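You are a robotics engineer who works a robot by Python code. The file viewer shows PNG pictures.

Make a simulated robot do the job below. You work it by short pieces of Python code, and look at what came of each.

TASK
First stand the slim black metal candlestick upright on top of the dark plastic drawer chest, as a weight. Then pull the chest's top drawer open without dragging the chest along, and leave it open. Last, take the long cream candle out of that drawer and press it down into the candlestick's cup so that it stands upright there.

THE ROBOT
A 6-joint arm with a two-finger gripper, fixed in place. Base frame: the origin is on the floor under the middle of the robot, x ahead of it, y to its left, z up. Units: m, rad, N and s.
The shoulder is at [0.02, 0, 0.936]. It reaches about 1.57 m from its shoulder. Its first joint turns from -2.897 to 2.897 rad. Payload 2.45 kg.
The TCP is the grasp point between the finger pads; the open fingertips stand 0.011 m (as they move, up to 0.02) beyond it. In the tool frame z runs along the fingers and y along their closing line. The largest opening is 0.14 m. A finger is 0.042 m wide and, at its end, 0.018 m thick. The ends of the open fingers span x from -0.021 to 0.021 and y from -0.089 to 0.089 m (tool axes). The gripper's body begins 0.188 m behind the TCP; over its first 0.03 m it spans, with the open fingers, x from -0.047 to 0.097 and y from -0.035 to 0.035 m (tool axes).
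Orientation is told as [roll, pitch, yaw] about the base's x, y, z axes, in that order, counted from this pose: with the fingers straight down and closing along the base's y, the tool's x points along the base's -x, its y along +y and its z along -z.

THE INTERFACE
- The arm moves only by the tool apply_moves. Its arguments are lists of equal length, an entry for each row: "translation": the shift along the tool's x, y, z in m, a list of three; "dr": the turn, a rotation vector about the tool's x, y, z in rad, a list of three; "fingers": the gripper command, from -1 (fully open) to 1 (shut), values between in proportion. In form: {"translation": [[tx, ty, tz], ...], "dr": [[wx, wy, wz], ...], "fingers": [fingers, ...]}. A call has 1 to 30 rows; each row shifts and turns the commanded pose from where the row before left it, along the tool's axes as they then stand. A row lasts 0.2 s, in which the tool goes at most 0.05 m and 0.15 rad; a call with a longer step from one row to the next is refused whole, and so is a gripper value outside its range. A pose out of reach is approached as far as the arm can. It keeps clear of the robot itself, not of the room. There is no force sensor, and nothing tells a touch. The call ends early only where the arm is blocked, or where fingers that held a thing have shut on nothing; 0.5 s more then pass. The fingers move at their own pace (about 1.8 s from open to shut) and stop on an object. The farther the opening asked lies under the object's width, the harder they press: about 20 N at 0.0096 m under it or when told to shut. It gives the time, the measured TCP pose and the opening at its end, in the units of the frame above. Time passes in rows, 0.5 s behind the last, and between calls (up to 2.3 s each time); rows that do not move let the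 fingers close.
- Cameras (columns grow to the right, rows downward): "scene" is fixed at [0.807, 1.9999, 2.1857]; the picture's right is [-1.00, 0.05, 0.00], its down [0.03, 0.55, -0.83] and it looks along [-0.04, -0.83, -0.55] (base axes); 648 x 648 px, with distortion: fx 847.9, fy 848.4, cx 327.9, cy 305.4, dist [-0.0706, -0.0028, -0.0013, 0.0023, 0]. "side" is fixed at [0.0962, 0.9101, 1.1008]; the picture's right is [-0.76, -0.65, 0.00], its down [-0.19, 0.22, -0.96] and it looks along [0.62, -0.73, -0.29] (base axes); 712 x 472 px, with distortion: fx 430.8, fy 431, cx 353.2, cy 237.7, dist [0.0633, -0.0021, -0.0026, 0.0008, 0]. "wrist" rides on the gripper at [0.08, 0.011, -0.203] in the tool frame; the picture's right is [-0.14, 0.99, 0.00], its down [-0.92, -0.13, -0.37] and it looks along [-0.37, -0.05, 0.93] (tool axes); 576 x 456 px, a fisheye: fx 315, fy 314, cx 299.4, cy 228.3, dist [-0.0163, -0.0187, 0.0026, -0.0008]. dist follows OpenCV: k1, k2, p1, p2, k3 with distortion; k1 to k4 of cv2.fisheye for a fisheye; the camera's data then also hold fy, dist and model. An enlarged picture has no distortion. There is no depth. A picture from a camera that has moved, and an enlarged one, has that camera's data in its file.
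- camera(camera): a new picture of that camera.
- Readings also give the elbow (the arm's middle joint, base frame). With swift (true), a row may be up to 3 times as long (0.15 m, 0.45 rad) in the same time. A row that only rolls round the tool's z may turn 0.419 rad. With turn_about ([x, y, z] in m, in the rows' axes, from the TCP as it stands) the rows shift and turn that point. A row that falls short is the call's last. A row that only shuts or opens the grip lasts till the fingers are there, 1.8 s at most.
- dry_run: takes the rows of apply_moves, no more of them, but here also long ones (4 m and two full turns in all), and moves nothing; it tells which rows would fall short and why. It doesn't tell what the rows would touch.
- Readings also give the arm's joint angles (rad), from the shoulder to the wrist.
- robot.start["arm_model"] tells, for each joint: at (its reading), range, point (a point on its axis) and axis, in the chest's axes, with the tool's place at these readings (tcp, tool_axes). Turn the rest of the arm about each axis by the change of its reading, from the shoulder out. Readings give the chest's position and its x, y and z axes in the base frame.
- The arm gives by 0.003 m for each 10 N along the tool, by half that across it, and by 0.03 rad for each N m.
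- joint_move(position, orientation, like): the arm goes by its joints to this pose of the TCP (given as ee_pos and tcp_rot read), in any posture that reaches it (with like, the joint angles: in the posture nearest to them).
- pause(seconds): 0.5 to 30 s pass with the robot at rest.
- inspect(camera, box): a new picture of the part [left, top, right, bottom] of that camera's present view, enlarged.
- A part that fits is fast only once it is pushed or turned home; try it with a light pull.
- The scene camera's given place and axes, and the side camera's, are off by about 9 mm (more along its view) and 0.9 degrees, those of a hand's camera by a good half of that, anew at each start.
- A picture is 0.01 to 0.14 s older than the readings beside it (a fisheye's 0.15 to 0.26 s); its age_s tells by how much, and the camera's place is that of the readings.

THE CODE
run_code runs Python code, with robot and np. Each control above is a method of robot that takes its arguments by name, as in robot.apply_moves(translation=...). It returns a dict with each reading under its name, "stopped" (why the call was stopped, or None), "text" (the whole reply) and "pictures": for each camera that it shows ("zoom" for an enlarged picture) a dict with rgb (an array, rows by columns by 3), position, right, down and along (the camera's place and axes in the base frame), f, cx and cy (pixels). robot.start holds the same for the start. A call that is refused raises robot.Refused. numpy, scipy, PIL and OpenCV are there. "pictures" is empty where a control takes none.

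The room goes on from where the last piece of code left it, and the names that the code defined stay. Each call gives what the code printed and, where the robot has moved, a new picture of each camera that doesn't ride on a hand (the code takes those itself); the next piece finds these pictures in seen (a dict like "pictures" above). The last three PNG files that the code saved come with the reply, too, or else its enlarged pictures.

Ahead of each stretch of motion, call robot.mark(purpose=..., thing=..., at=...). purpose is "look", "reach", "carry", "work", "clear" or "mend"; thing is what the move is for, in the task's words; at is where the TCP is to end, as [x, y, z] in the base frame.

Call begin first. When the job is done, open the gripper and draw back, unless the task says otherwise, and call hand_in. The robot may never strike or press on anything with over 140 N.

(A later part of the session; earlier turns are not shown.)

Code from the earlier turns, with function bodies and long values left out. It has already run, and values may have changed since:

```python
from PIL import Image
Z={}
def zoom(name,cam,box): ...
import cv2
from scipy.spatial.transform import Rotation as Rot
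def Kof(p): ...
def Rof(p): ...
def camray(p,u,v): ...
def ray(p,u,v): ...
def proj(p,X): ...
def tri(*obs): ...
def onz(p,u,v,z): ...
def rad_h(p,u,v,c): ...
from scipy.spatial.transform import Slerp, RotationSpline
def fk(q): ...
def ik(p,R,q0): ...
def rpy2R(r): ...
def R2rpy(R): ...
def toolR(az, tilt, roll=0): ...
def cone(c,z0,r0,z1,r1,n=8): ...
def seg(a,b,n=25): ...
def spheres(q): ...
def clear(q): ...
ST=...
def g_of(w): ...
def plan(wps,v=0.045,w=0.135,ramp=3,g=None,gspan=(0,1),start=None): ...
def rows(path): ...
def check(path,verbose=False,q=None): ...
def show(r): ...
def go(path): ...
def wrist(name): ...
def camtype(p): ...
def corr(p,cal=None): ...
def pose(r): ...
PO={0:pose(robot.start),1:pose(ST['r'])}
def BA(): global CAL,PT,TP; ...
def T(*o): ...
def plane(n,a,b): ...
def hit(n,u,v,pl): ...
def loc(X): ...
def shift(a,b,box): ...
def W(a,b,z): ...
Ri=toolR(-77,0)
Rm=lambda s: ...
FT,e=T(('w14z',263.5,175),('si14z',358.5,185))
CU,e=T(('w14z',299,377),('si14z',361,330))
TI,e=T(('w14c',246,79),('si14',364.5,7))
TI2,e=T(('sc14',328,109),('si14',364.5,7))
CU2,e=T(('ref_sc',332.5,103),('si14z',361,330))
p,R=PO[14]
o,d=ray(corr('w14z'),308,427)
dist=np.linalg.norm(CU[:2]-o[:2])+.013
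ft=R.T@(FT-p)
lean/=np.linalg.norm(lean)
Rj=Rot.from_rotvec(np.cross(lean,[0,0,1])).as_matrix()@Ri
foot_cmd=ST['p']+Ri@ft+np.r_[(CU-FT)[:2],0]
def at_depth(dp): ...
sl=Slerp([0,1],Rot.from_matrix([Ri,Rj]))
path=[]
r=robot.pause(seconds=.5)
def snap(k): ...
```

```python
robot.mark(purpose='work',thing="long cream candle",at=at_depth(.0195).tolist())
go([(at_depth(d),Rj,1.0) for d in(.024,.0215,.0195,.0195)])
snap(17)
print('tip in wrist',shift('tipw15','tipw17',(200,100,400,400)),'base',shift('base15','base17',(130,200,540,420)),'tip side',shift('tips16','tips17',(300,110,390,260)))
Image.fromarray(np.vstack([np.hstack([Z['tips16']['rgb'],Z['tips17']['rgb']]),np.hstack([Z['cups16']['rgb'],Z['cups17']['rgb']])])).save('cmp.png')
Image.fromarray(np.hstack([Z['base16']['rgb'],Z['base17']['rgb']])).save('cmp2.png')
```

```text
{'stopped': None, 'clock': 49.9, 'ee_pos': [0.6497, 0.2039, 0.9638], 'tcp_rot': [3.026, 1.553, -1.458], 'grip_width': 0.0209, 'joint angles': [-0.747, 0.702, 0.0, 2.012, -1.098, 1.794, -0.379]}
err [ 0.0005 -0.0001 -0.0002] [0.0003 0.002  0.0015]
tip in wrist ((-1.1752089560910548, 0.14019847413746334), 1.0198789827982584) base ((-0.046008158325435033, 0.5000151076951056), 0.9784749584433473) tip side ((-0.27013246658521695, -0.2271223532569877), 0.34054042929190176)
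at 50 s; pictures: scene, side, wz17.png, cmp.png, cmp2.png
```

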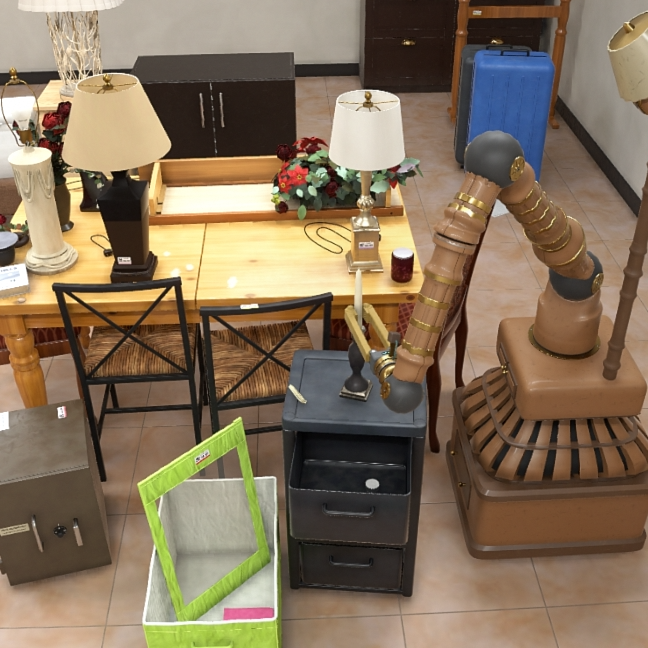

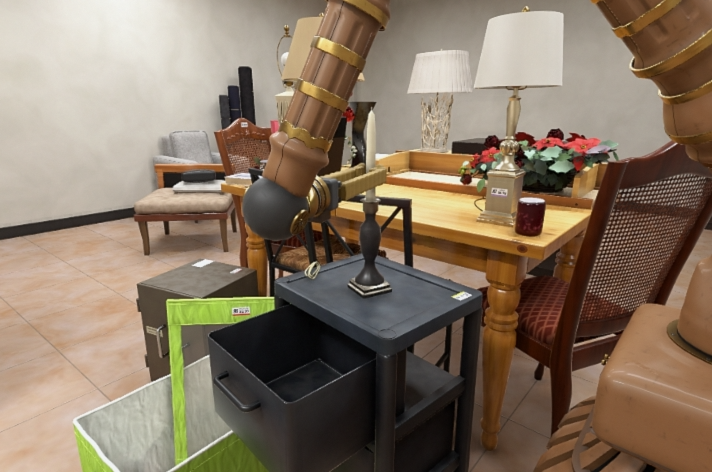

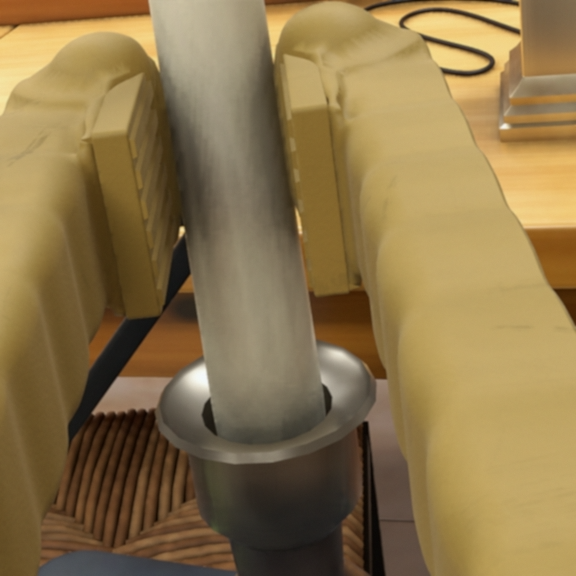

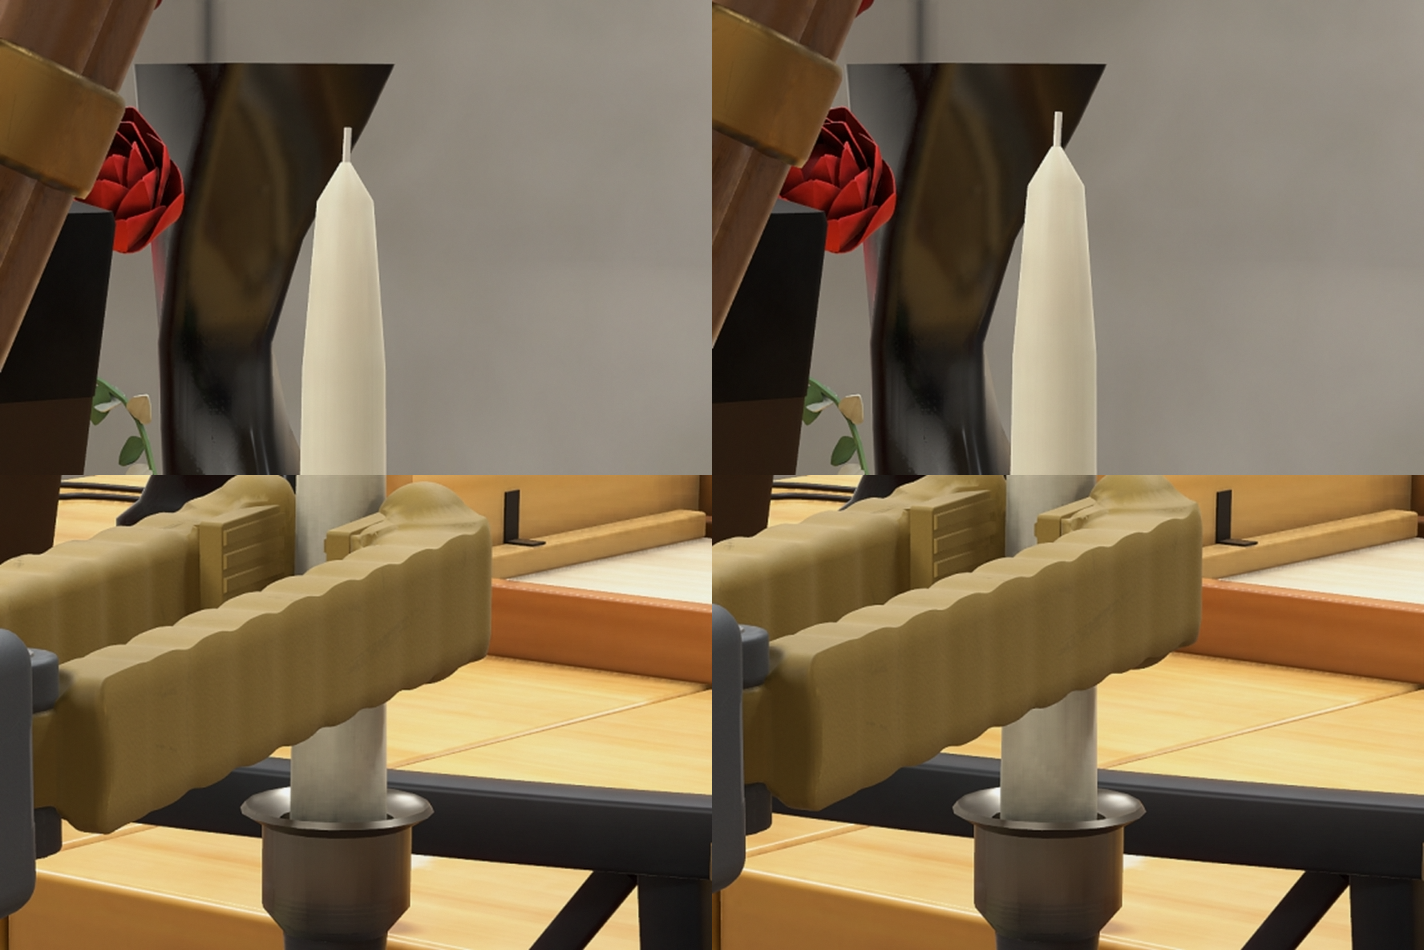

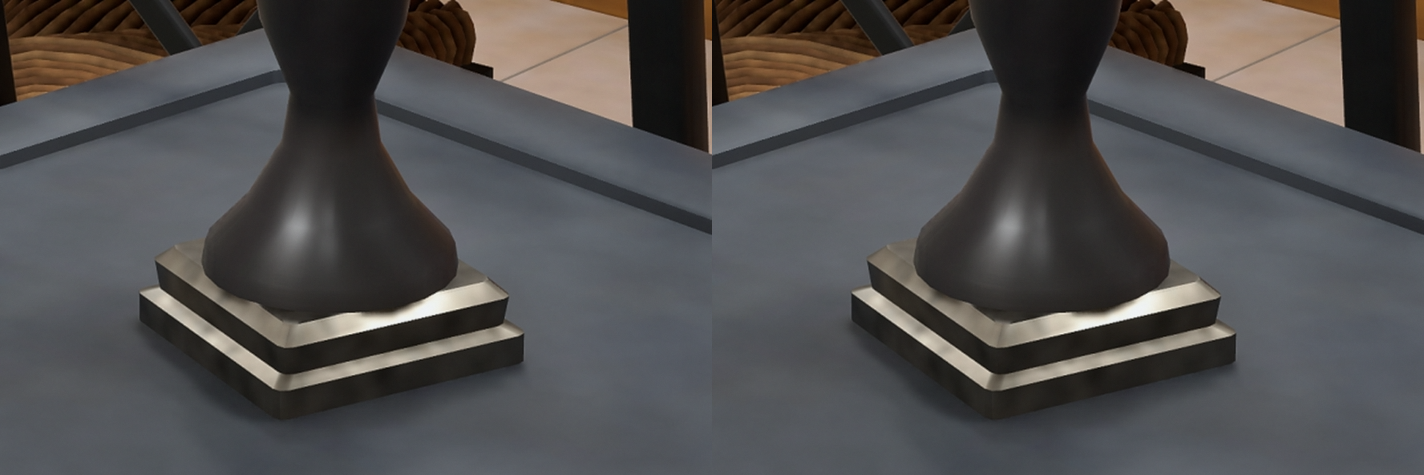

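```python
def reg(a,b,box,m=30):
    x0,y0,x1,y1=box;f=lambda n:cv2.GaussianBlur(cv2.cvtColor(Z[n]['rgb'],cv2.COLOR_RGB2GRAY).astype(np.float32),(0,0),1.2)
    A=f(a)[y0:y1,x0:x1];B=f(b)
    rr=cv2.matchTemplate(B,A,cv2.TM_CCOEFF_NORMED);_,_,_,l=cv2.minMaxLoc(rr)
    M=np.array([[1,0,l[0]],[0,1,l[1]]],np.float32)
    _,M=cv2.findTransformECC(A,B,M,cv2.MOTION_TRANSLATION,(3,100,1e-7),None,1)
    return np.round(M[:,2]-[x0,y0],2)
def report(a,b):
    print(a,b,'candle tip(side)',reg(f'tips{a}',f'tips{b}',(305,160,345,230)),'cup(side)',reg(f'cups{a}',f'cups{b}',(235,345,440,465)),'base',reg(f'base{a}',f'base{b}',(130,220,540,430)),'tip(wrist)',reg(f'tipw{a}',f'tipw{b}',(220,110,380,360)),'cup(wrist)',reg(f'wz{a}',f'wz{b}',(195,430,350,490)))
snap(18)
for a,b in[(15,16),(15,17),(17,18)]:report(a,b)
print(reg('si14z','si14z',(260,340,460,465)))
```

```text
15 16 candle tip(side) [0.3  2.08] cup(side) [-0.06  0.02] base [-0.03  0.04] tip(wrist) [0.14 0.08] cup(wrist) [-3.78 -3.63]
15 17 candle tip(side) [ -0.39 -14.36] cup(side) [-0.06 -0.01] base [-0.03  0.01] tip(wrist) [-1.09  0.24] cup(wrist) [0.61 5.88]
17 18 candle tip(side) [ 0.02 -0.01] cup(side) [0. 0.] base [-0. -0.] tip(wrist) [-0.01 -0.01] cup(wrist) [-0.02 -0.01]
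[0. 0.]
at 50 s; pictures: tips18.png, cups18.png, wz18.png
```

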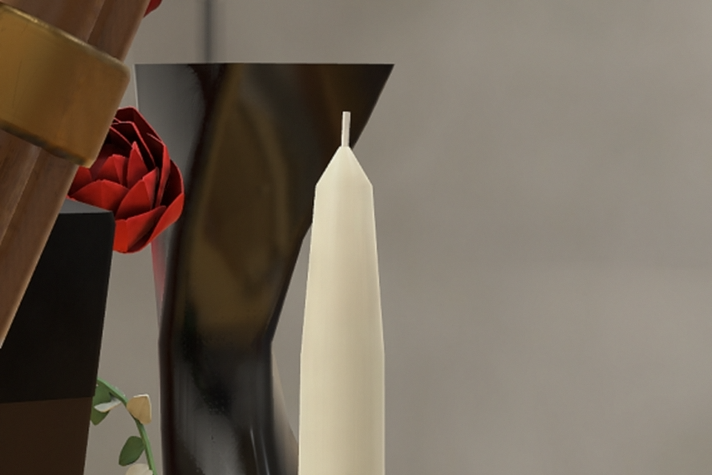

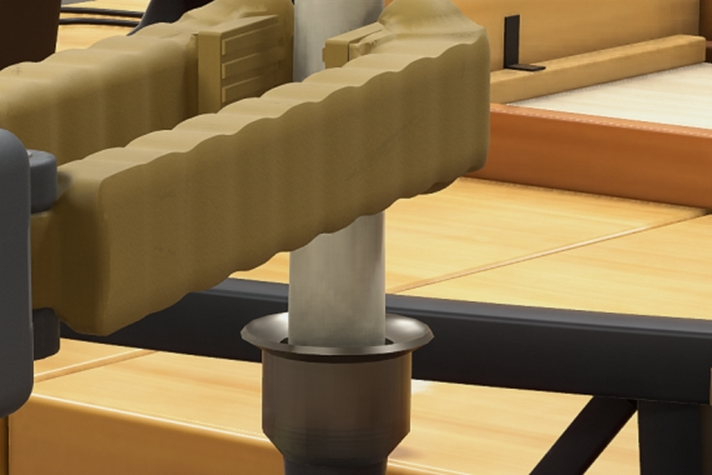

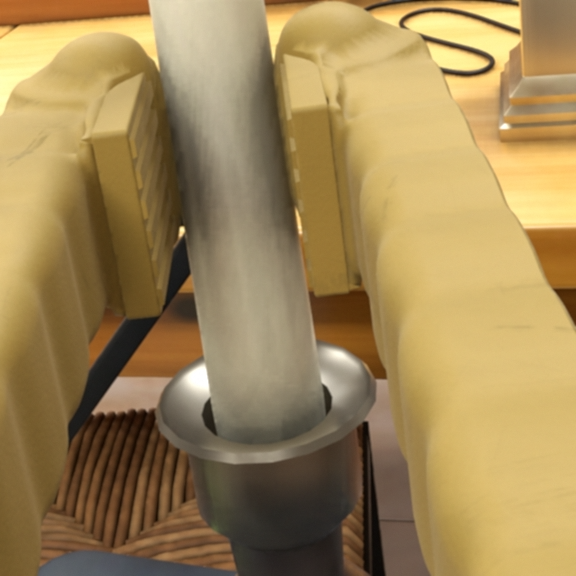

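```python
robot.mark(purpose='work',thing="long cream candle",at=at_depth(.028).tolist())
ds=[.013,.002,-.008,-.012,-.012,-.006,.002,.010,.016,.020,.023,.025,.0268,.028,.028,.028]
go([(at_depth(d),Rj,1.0) for d in ds]);r=robot.pause(seconds=.5);show(r)
snap(19);report(15,19)
```

```text
{'stopped': None, 'clock': 53.2, 'ee_pos': [0.6495, 0.2052, 0.96], 'tcp_rot': [-3.122, 1.545, -1.323], 'grip_width': 0.0209, 'joint angles': [-0.747, 0.712, 0.0, 2.012, -1.1, 1.798, -0.37]}
err [0.0003 0.0012 0.0045] [-0.007  -0.0023  0.0013]
{'stopped': None, 'clock': 53.7, 'ee_pos': [0.6495, 0.2052, 0.96], 'tcp_rot': [-3.124, 1.545, -1.323], 'grip_width': 0.0209, 'joint angles': [-0.747, 0.71, 0.0, 2.012, -1.1, 1.798, -0.37]}
15 19 candle tip(side) [0.46 2.37] cup(side) [0.04 0.04] base [0.01 0.07] tip(wrist) [ 4.26 -2.26] cup(wrist) [ 0.57 -6.61]
at 54 s; pictures: scene, side, tips19.png, cups19.png, wz19.png
```

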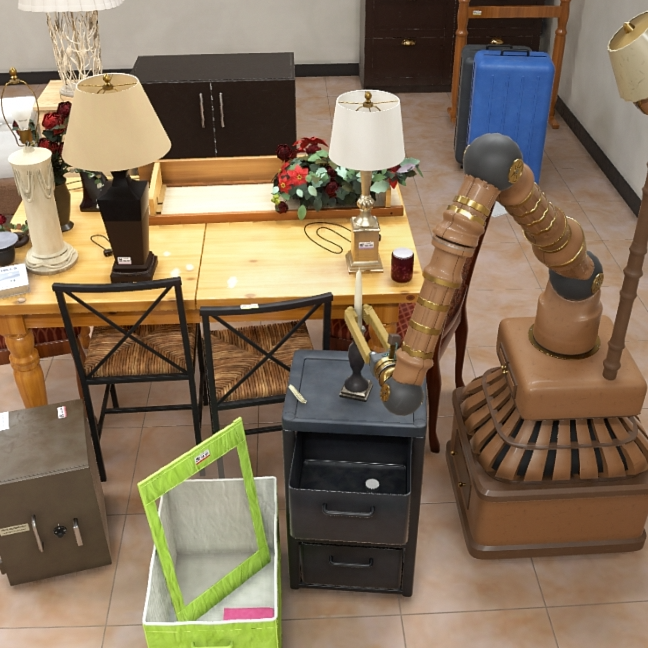

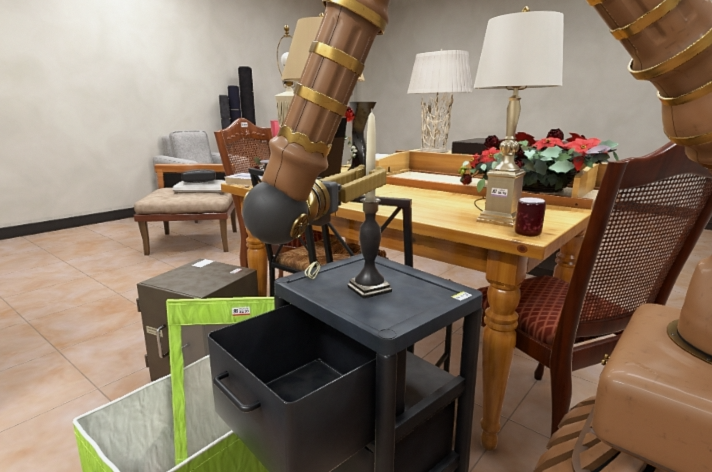

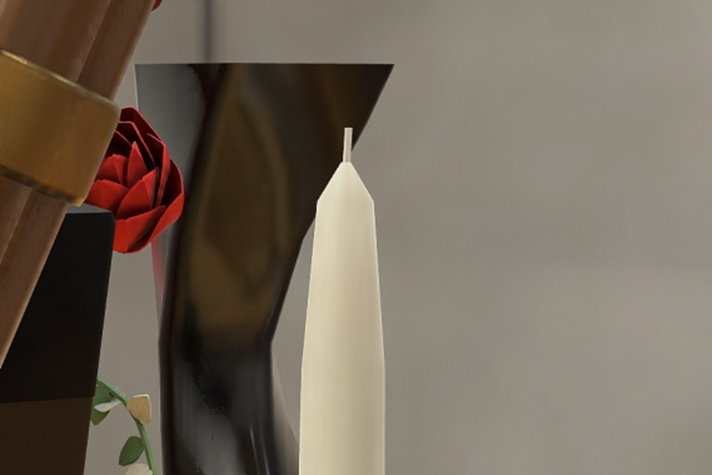

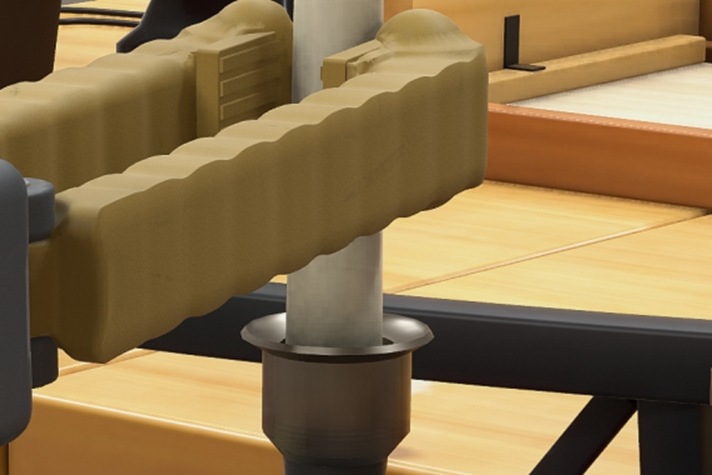

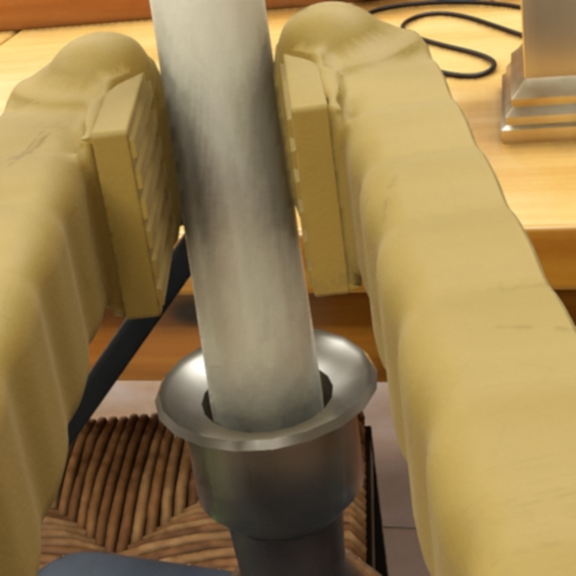

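```python
robot.mark(purpose='work',thing="long cream candle",at=at_depth(.0228).tolist())
go([(at_depth(d),Rj,1.0) for d in(.026,.0245,.0235,.0231,.0228)]);r=robot.pause(seconds=.5);show(r)
snap(20);report(15,20);report(19,20)
```

```text
{'stopped': None, 'clock': 54.8, 'ee_pos': [0.651, 0.2058, 0.9609], 'tcp_rot': [3.025, 1.552, -1.459], 'grip_width': 0.0209, 'joint angles': [-0.747, 0.707, 0.0, 2.011, -1.098, 1.792, -0.377]}
err [0.0018 0.0018 0.0002] [-0.0007  0.0019  0.0015]
{'stopped': None, 'clock': 55.3, 'ee_pos': [0.651, 0.2058, 0.961], 'tcp_rot': [3.034, 1.551, -1.451], 'grip_width': 0.0209, 'joint angles': [-0.747, 0.707, 0.0, 2.011, -1.098, 1.792, -0.377]}
15 20 candle tip(side) [ 0.06 -1.31] cup(side) [-0.02  0.01] base [-0.02  0.02] tip(wrist) [ 4.23 -2.47] cup(wrist) [ 2.03 -3.62]
19 20 candle tip(side) [-0.34 -3.88] cup(side) [-0.06 -0.05] base [-0.02 -0.05] tip(wrist) [-0.06 -0.25] cup(wrist) [1.42 2.99]
at 55 s; pictures: scene, side, tips20.png, cups20.png, wz20.png
```

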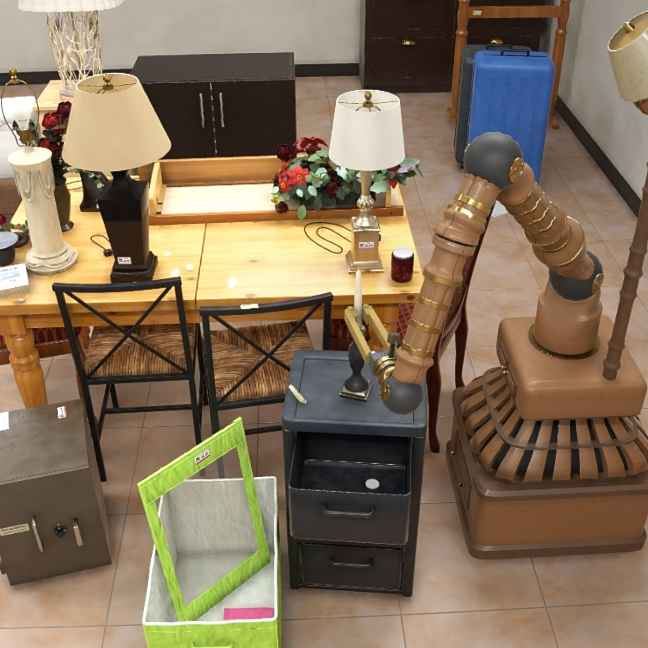

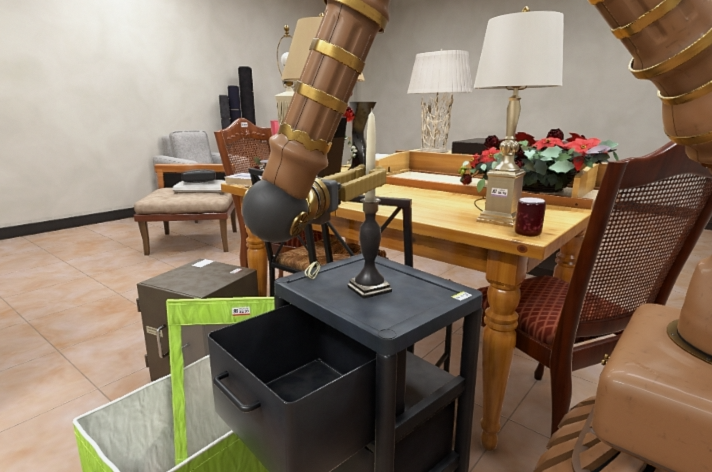

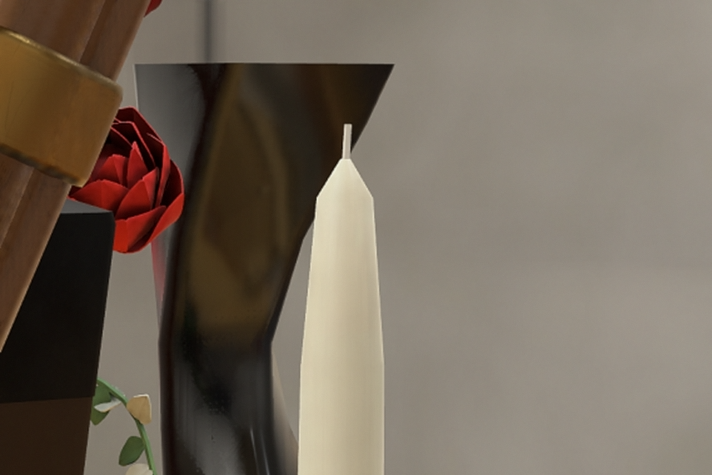

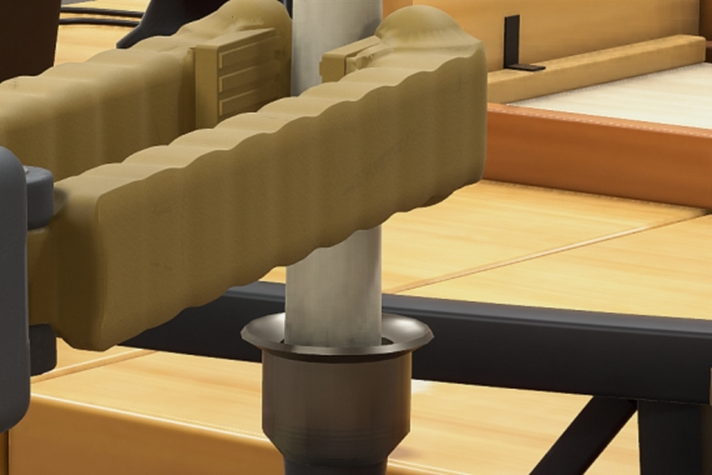

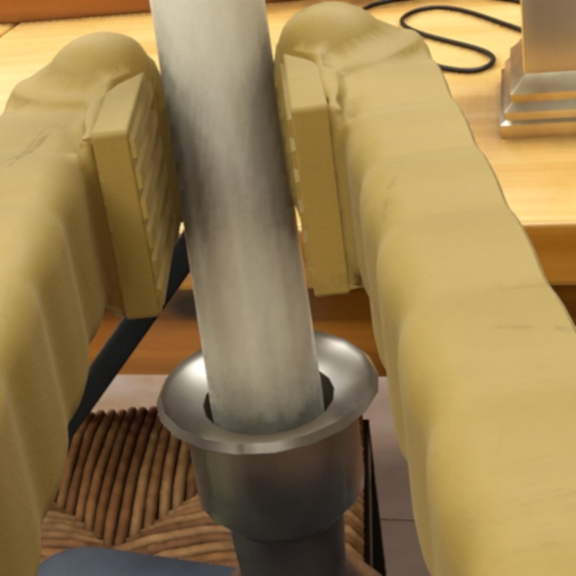

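```python
robot.mark(purpose='work',thing="long cream candle",at=at_depth(.030).tolist())
ds=[.015,.003,-.009,-.016,-.016,-.009,.001,.010,.016,.020,.023,.0255,.0275,.029,.030,.030]
go([(at_depth(d),Rj,1.0) for d in ds]);r=robot.pause(seconds=.5);show(r)
snap(21);report(15,21);report(19,21)
```

```text
{'stopped': None, 'clock': 58.6, 'ee_pos': [0.6503, 0.2061, 0.9591], 'tcp_rot': [3.117, 1.546, -1.364], 'grip_width': 0.0209, 'joint angles': [-0.747, 0.714, 0.0, 2.011, -1.098, 1.798, -0.368]}
err [0.0011 0.0021 0.0056] [-0.0063 -0.001   0.0045]
{'stopped': None, 'clock': 59.1, 'ee_pos': [0.6503, 0.2061, 0.959], 'tcp_rot': [3.122, 1.545, -1.365], 'grip_width': 0.0209, 'joint angles': [-0.747, 0.714, 0.0, 2.011, -1.098, 1.798, -0.368]}
15 21 candle tip(side) [0.87 2.29] cup(side) [0.01 0.02] base [-0.01  0.07] tip(wrist) [  0.46 -19.34] cup(wrist) [ -0.33 -17.96]
19 21 candle tip(side) [ 0.4  -0.07] cup(side) [-0.01 -0.01] base [-0.03 -0.01] tip(wrist) [ -3.8  -16.99] cup(wrist) [ -1.3 -11.3]
at 59 s; pictures: scene, side, tips21.png, cups21.png, wz21.png
```

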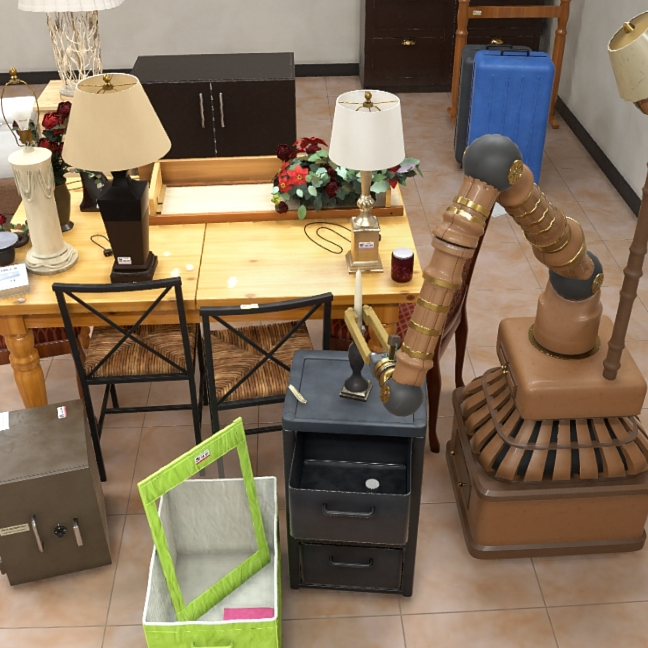

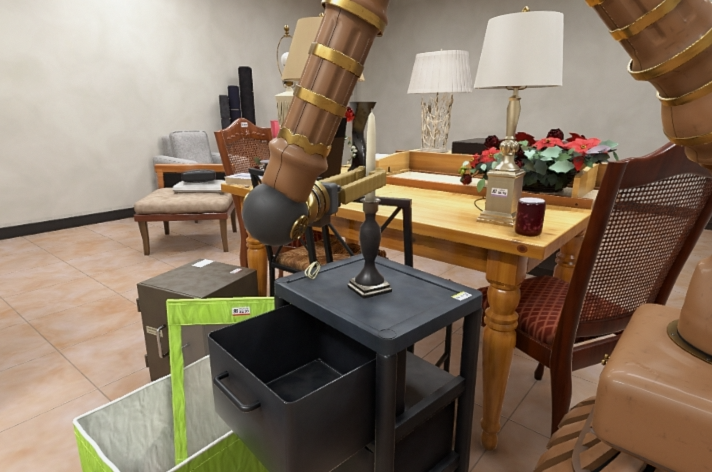

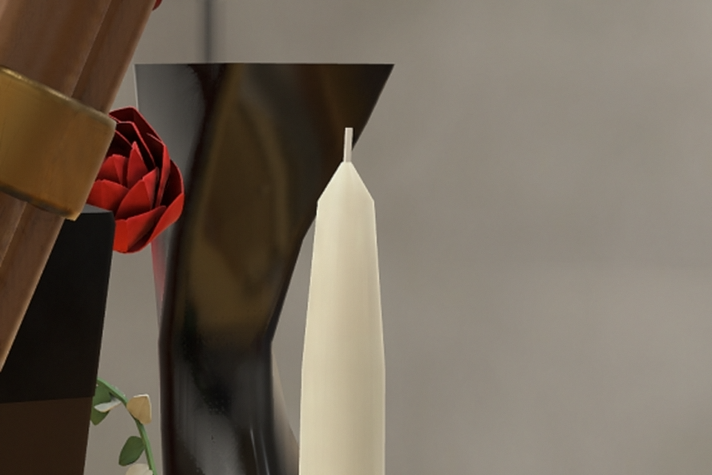

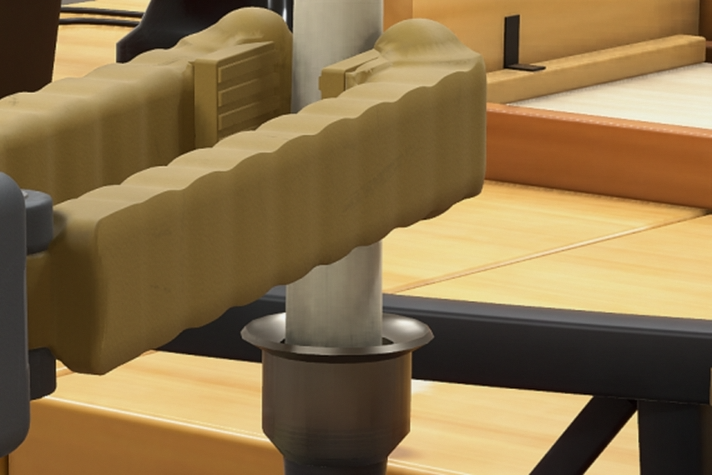

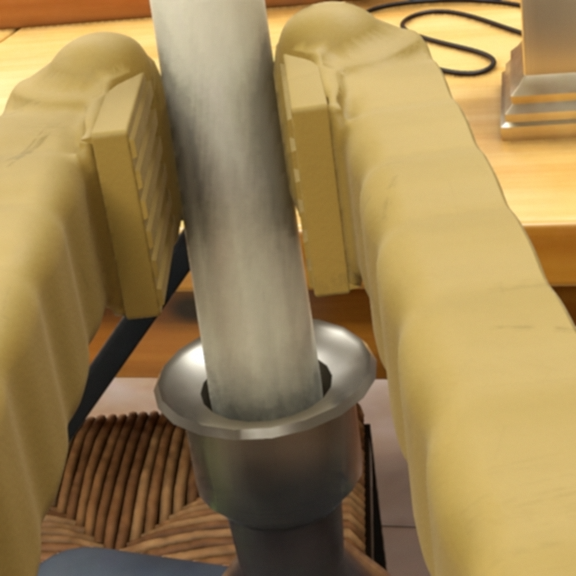

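```python
import io,contextlib
def snapsc(k):
    with contextlib.redirect_stdout(io.StringIO()): zoom(f'sc_c{k}','scene',[320,260,395,335])
snapsc(21)
robot.mark(purpose='clear',thing="long cream candle",at=at_depth(.0262).tolist())
go([(at_depth(.028),Rj,1.0),(at_depth(.0262),Rj,1.0),(at_depth(.0262),Rj,g_of(.065))]);r=robot.pause(seconds=.5);show(r)
snap(22);snapsc(22)
print('tip side',reg('tips21','tips22',(305,160,345,230)),'body side',reg('cups21','cups22',(275,300,310,335)),'base',reg('base21','base22',(130,220,540,430)))
Image.fromarray(np.vstack([np.hstack([Z['tips21']['rgb'],Z['tips22']['rgb']]),np.hstack([Z['cups21']['rgb'],Z['cups22']['rgb']])])).save('cmp.png')
Image.fromarray(np.hstack([Z['sc_c21']['rgb'],Z['sc_c22']['rgb']])).save('cmp2.png')
Image.fromarray(np.hstack([Z['wz21']['rgb'],Z['wz22']['rgb']])).save('cmp3.png')
```

```text
{'stopped': None, 'clock': 60.8, 'ee_pos': [0.6496, 0.2047, 0.9587], 'tcp_rot': [-3.069, 1.551, -1.272], 'grip_width': 0.0647, 'joint angles': [-0.747, 0.71, 0.0, 2.012, -1.096, 1.791, -0.368]}
err [0.0004 0.0007 0.0014] [-0.0009 -0.0018 -0.0007]
{'stopped': None, 'clock': 61.3, 'ee_pos': [0.6496, 0.2047, 0.9587], 'tcp_rot': [-3.072, 1.551, -1.273], 'grip_width': 0.0647, 'joint angles': [-0.747, 0.71, 0.0, 2.012, -1.096, 1.791, -0.368]}
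tip side [-1.55 -0.98] body side [0.01 0.51] base [ 0.02 -0.05]
at 61 s; pictures: scene, side, cmp.png, cmp2.png, cmp3.png
```

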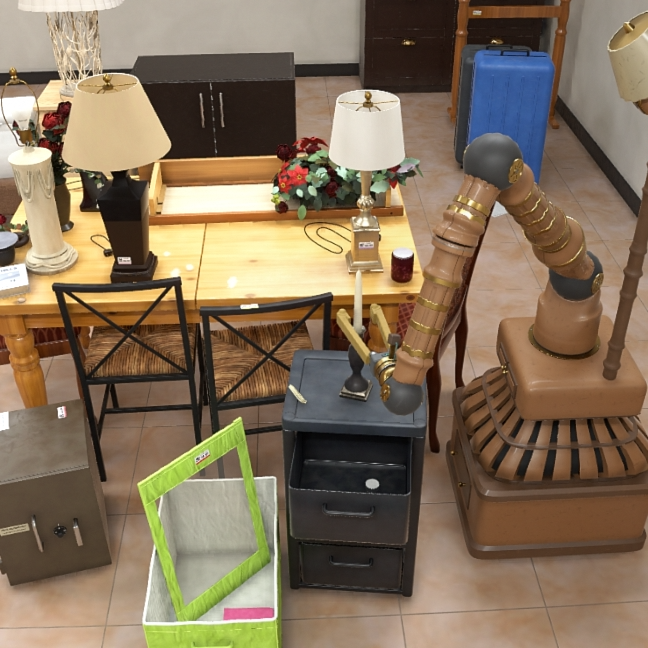

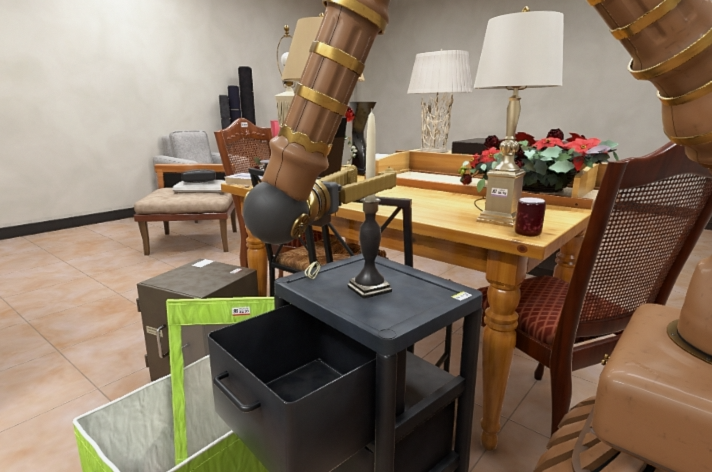

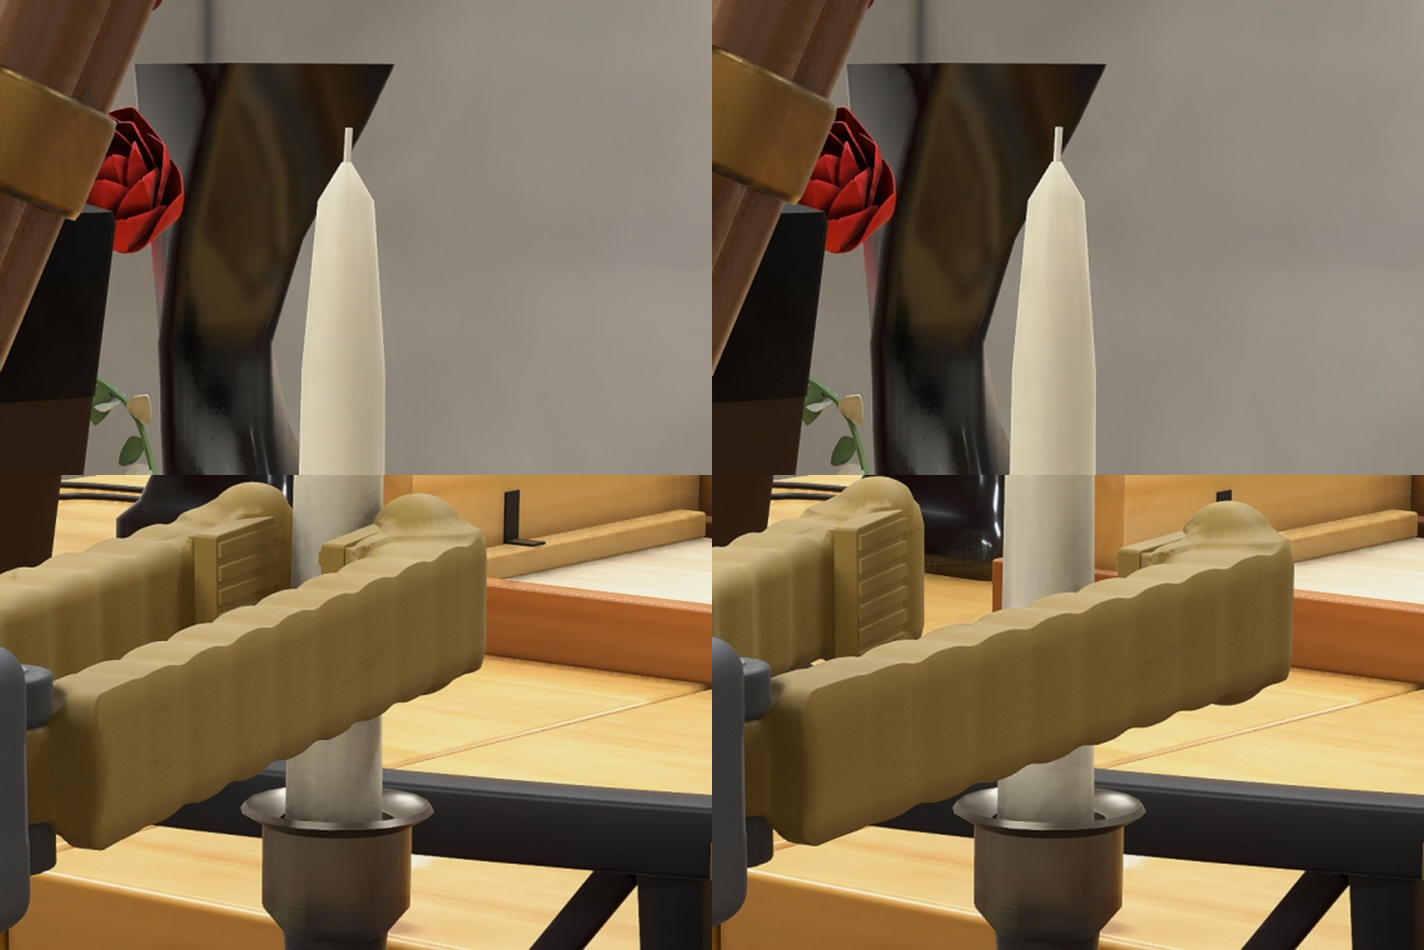

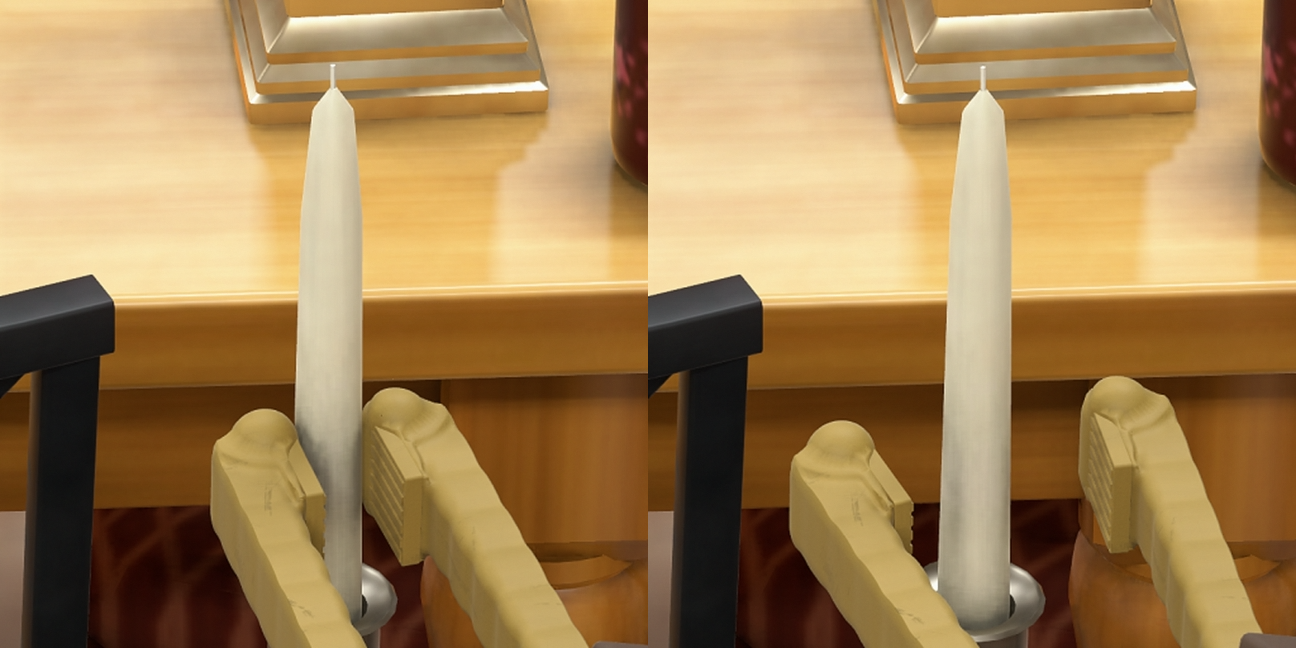

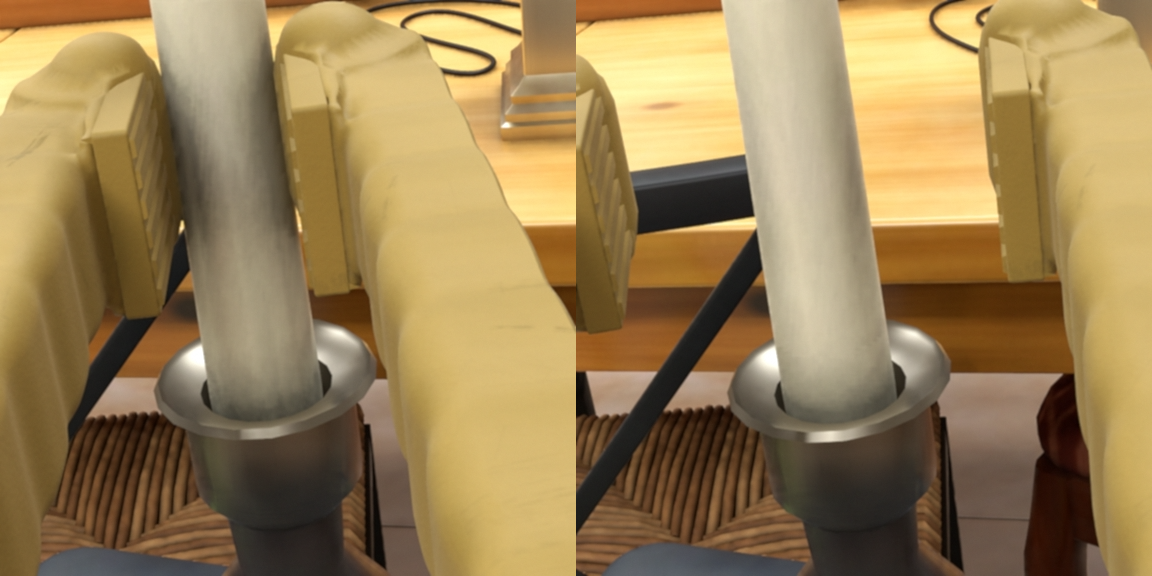

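```python
def edge(n,v,u0,w=6,h=2):
    im=Z[n]['rgb'].astype(float)[v-h:v+h+1].mean(0);g=np.linalg.norm(np.diff(im,axis=0),axis=1)
    i=u0-w+np.argmax(g[u0-w:u0+w]);k=np.arange(i-2,i+3);return (g[k]**2*(k+.5)).sum()/(g[k]**2).sum()
def lat(n,u,v):
    o,d=ray(corr(n),u,v);h=(CU-o)[:2];L=np.linalg.norm(h);h/=L;X=o+d*L/(d[:2]@h)
    return (X-CU)[:2]@np.array([h[1],-h[0]])*1000,X[2]
def mid(n,v,ul,ur):
    a=lat(n,edge(n,v,ul),v);b=lat(n,edge(n,v,ur),v);return f'{n} z {a[1]:.4f} off {(a[0]+b[0])/2:.2f} w {b[0]-a[0]:.2f}'
for k in (15,16,19,20,21,22):
    print(mid(f'tips{k}',220,315,373),'|',mid(f'tips{k}',440,300,384),'|',mid(f'cups{k}',305,287,383))
print(mid('cups22',400,262,411),'|',mid('cups22',470,283,390),'|',mid('base22',105,288,374),'|',mid('base22',255,202,457))
zoom('wfin','wrist',[150,10,440,440])
```

```text
tips15 z 1.0753 off -0.53 w 12.84 | tips15 z 1.0292 off -0.26 w 18.48 | cups15 z 0.9132 off 0.11 w 21.66
tips16 z 1.0753 off -0.38 w 12.91 | tips16 z 1.0292 off -0.17 w 18.52 | cups16 z 0.9132 off 0.42 w 21.73
tips19 z 1.0753 off -0.36 w 12.92 | tips19 z 1.0292 off -0.34 w 18.43 | cups19 z 0.9132 off -0.51 w 21.84
tips20 z 1.0753 off -0.55 w 12.89 | tips20 z 1.0292 off -0.50 w 18.45 | cups20 z 0.9132 off -0.76 w 21.74
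tips21 z 1.0753 off -0.32 w 12.91 | tips21 z 1.0292 off -0.30 w 18.47 | cups21 z 0.9132 off -0.60 w 21.88
tips22 z 1.0753 off -0.62 w 12.83 | tips22 z 1.0292 off -0.60 w 18.56 | cups22 z 0.9132 off -0.63 w 21.74
cups22 z 0.8912 off 0.18 w 33.79 | cups22 z 0.8748 off 0.20 w 23.15 | base22 z 0.7649 off 0.15 w 22.65 | base22 z 0.7223 off 0.14 w 67.22
wfin (576, 576, 3) {'position': array([0.5934, 0.4025, 1.0342]), 'right': array([-0.9641, -0.2266, -0.1385]), 'down': array([ 0.0458,  0.3719, -0.9271]), 'along': array([ 0.2616, -0.9002, -0.3482]), 'f': 307.3, 'cx': 295.1, 'cy': 294.8, 'age_s': 0.236}
at 61 s; pictures: wfin.png
```

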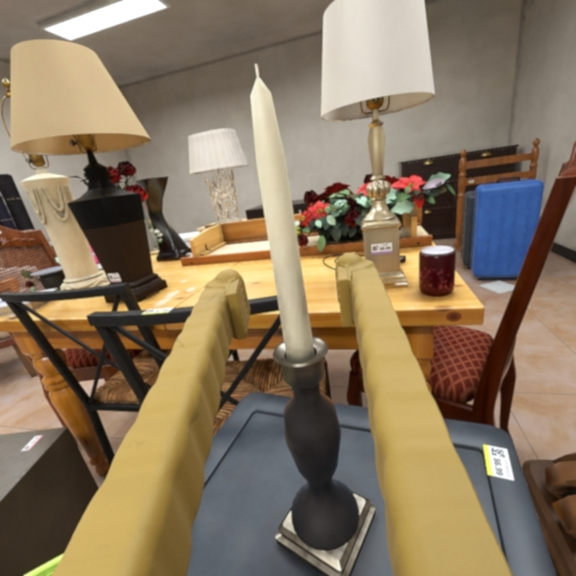

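```python
with contextlib.redirect_stdout(io.StringIO()):
    zoom('scA','scene',[320,260,395,335]);zoom('scB','scene',[320,325,395,400])
    zoom('wA','wrist',[220,30,340,150]);zoom('wB','wrist',[235,140,355,260]);zoom('wC','wrist',[245,245,365,365]);zoom('wD','wrist',[255,325,375,445])
def auto(n,z,r,off=0):
    o=corr(n)['position'];h=(CU-o)[:2];h/=np.linalg.norm(h);s=np.array([h[1],-h[0],0]);c=np.r_[CU[:2],z]+off*s
    (ul,vl),(ur,vr)=proj(corr(n),[c-r*s,c+r*s]);vl,vr=int(round(vl)),int(round(vr))
    a=lat(n,edge(n,vl,int(ul),8,1),vl);b=lat(n,edge(n,vr,int(ur),8,1),vr);return f'{n} z {a[1]:.3f} off {(a[0]+b[0])/2:.2f} w {b[0]-a[0]:.2f}'
for n,z,r in[('scA',1.07,.007),('scA',1.03,.0092),('scA',.99,.0098),('scA',.94,.0106),('scB',.825,.025),('scB',.766,.0113),('scB',.724,.0336),('wA',1.07,.007),('wA',1.03,.0092),('wB',.99,.0098),('wB',.94,.0106),('wC',.92,.0108),('wC',.89,.017),('wD',.825,.025),('wD',.724,.0336)]:
    try:print(auto(n,z,r))
    except Exception as e:print(n,z,e)
Image.fromarray(Z['wC']['rgb']).save('wC.png')
```

```text
scA z 1.070 off 0.09 w 13.83
scA z 1.030 off 0.08 w 18.36
scA z 0.990 off 0.01 w 19.71
scA z 0.940 off -0.06 w 20.99
scB z 0.825 off -1.40 w 48.37
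scB z 0.766 off -0.65 w 22.98
scB z 0.724 off -0.87 w 67.16
wA z 1.070 off -1.19 w 14.14
wA z 1.030 off -1.16 w 18.65
wB z 0.990 off -0.71 w 20.58
wB z 0.940 off -1.16 w 21.14
wC z 0.920 off -1.08 w 21.86
wC z 0.890 off -0.25 w 35.35
wD z 0.825 off -0.80 w 49.45
wD z 0.724 off -0.77 w 66.83
at 61 s; pictures: wB.png, wD.png, wC.png
```

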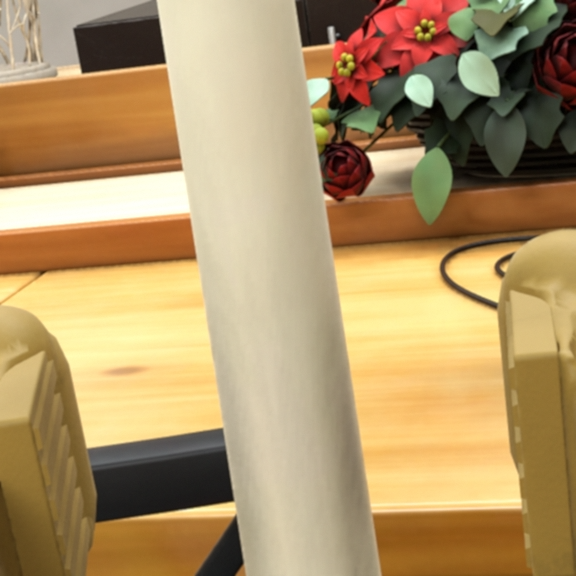

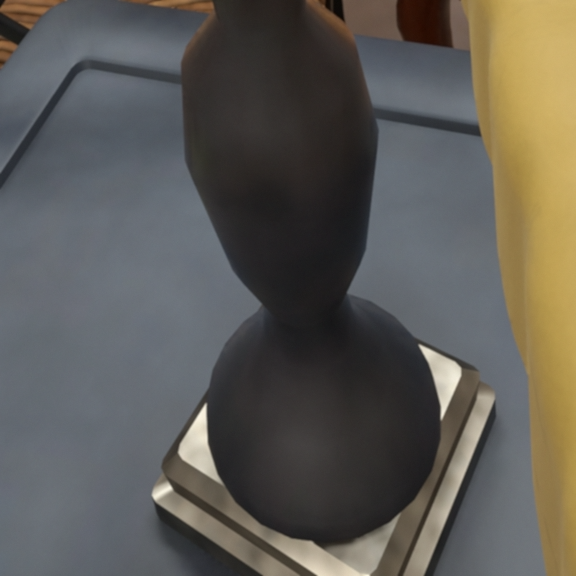

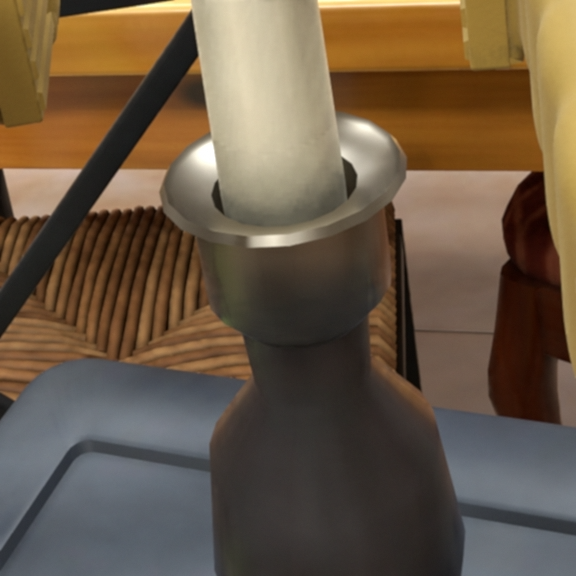

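```python
Pn=at_depth(.0262)
robot.mark(purpose='work',thing="long cream candle",at=(Pn+Rj@[0,.006,0]).tolist())
go([(Pn,Rj,g_of(.029)),(Pn+Rj@[0,.003,0],Rj,g_of(.029)),(Pn+Rj@[0,.0048,0],Rj,g_of(.029)),(Pn+Rj@[0,.006,0],Rj,g_of(.029))]);r=robot.pause(seconds=.5)
snap(23)
print('tip side',reg('tips22','tips23',(305,160,345,230)),'cup',reg('cups22','cups23',(235,345,440,465)),'base',reg('base22','base23',(130,220,540,430)))
Image.fromarray(np.vstack([np.hstack([Z['tips22']['rgb'],Z['tips23']['rgb']]),np.hstack([Z['cups22']['rgb'],Z['cups23']['rgb']])])).save('cmp.png')
```

```text
{'stopped': None, 'clock': 63.3, 'ee_pos': [0.6449, 0.2055, 0.9581], 'tcp_rot': [-3.087, 1.552, -1.288], 'grip_width': 0.0283, 'joint angles': [-0.752, 0.709, 0.0, 2.023, -1.091, 1.789, -0.361]}
err [0.0016 0.0029 0.0008] [-0.0001 -0.0012  0.0013]
tip side [-15.81  42.1 ] cup [ 0.08 -0.03] base [0.01 0.  ]
at 64 s; pictures: scene, side, cups23.png, wz23.png, cmp.png
```

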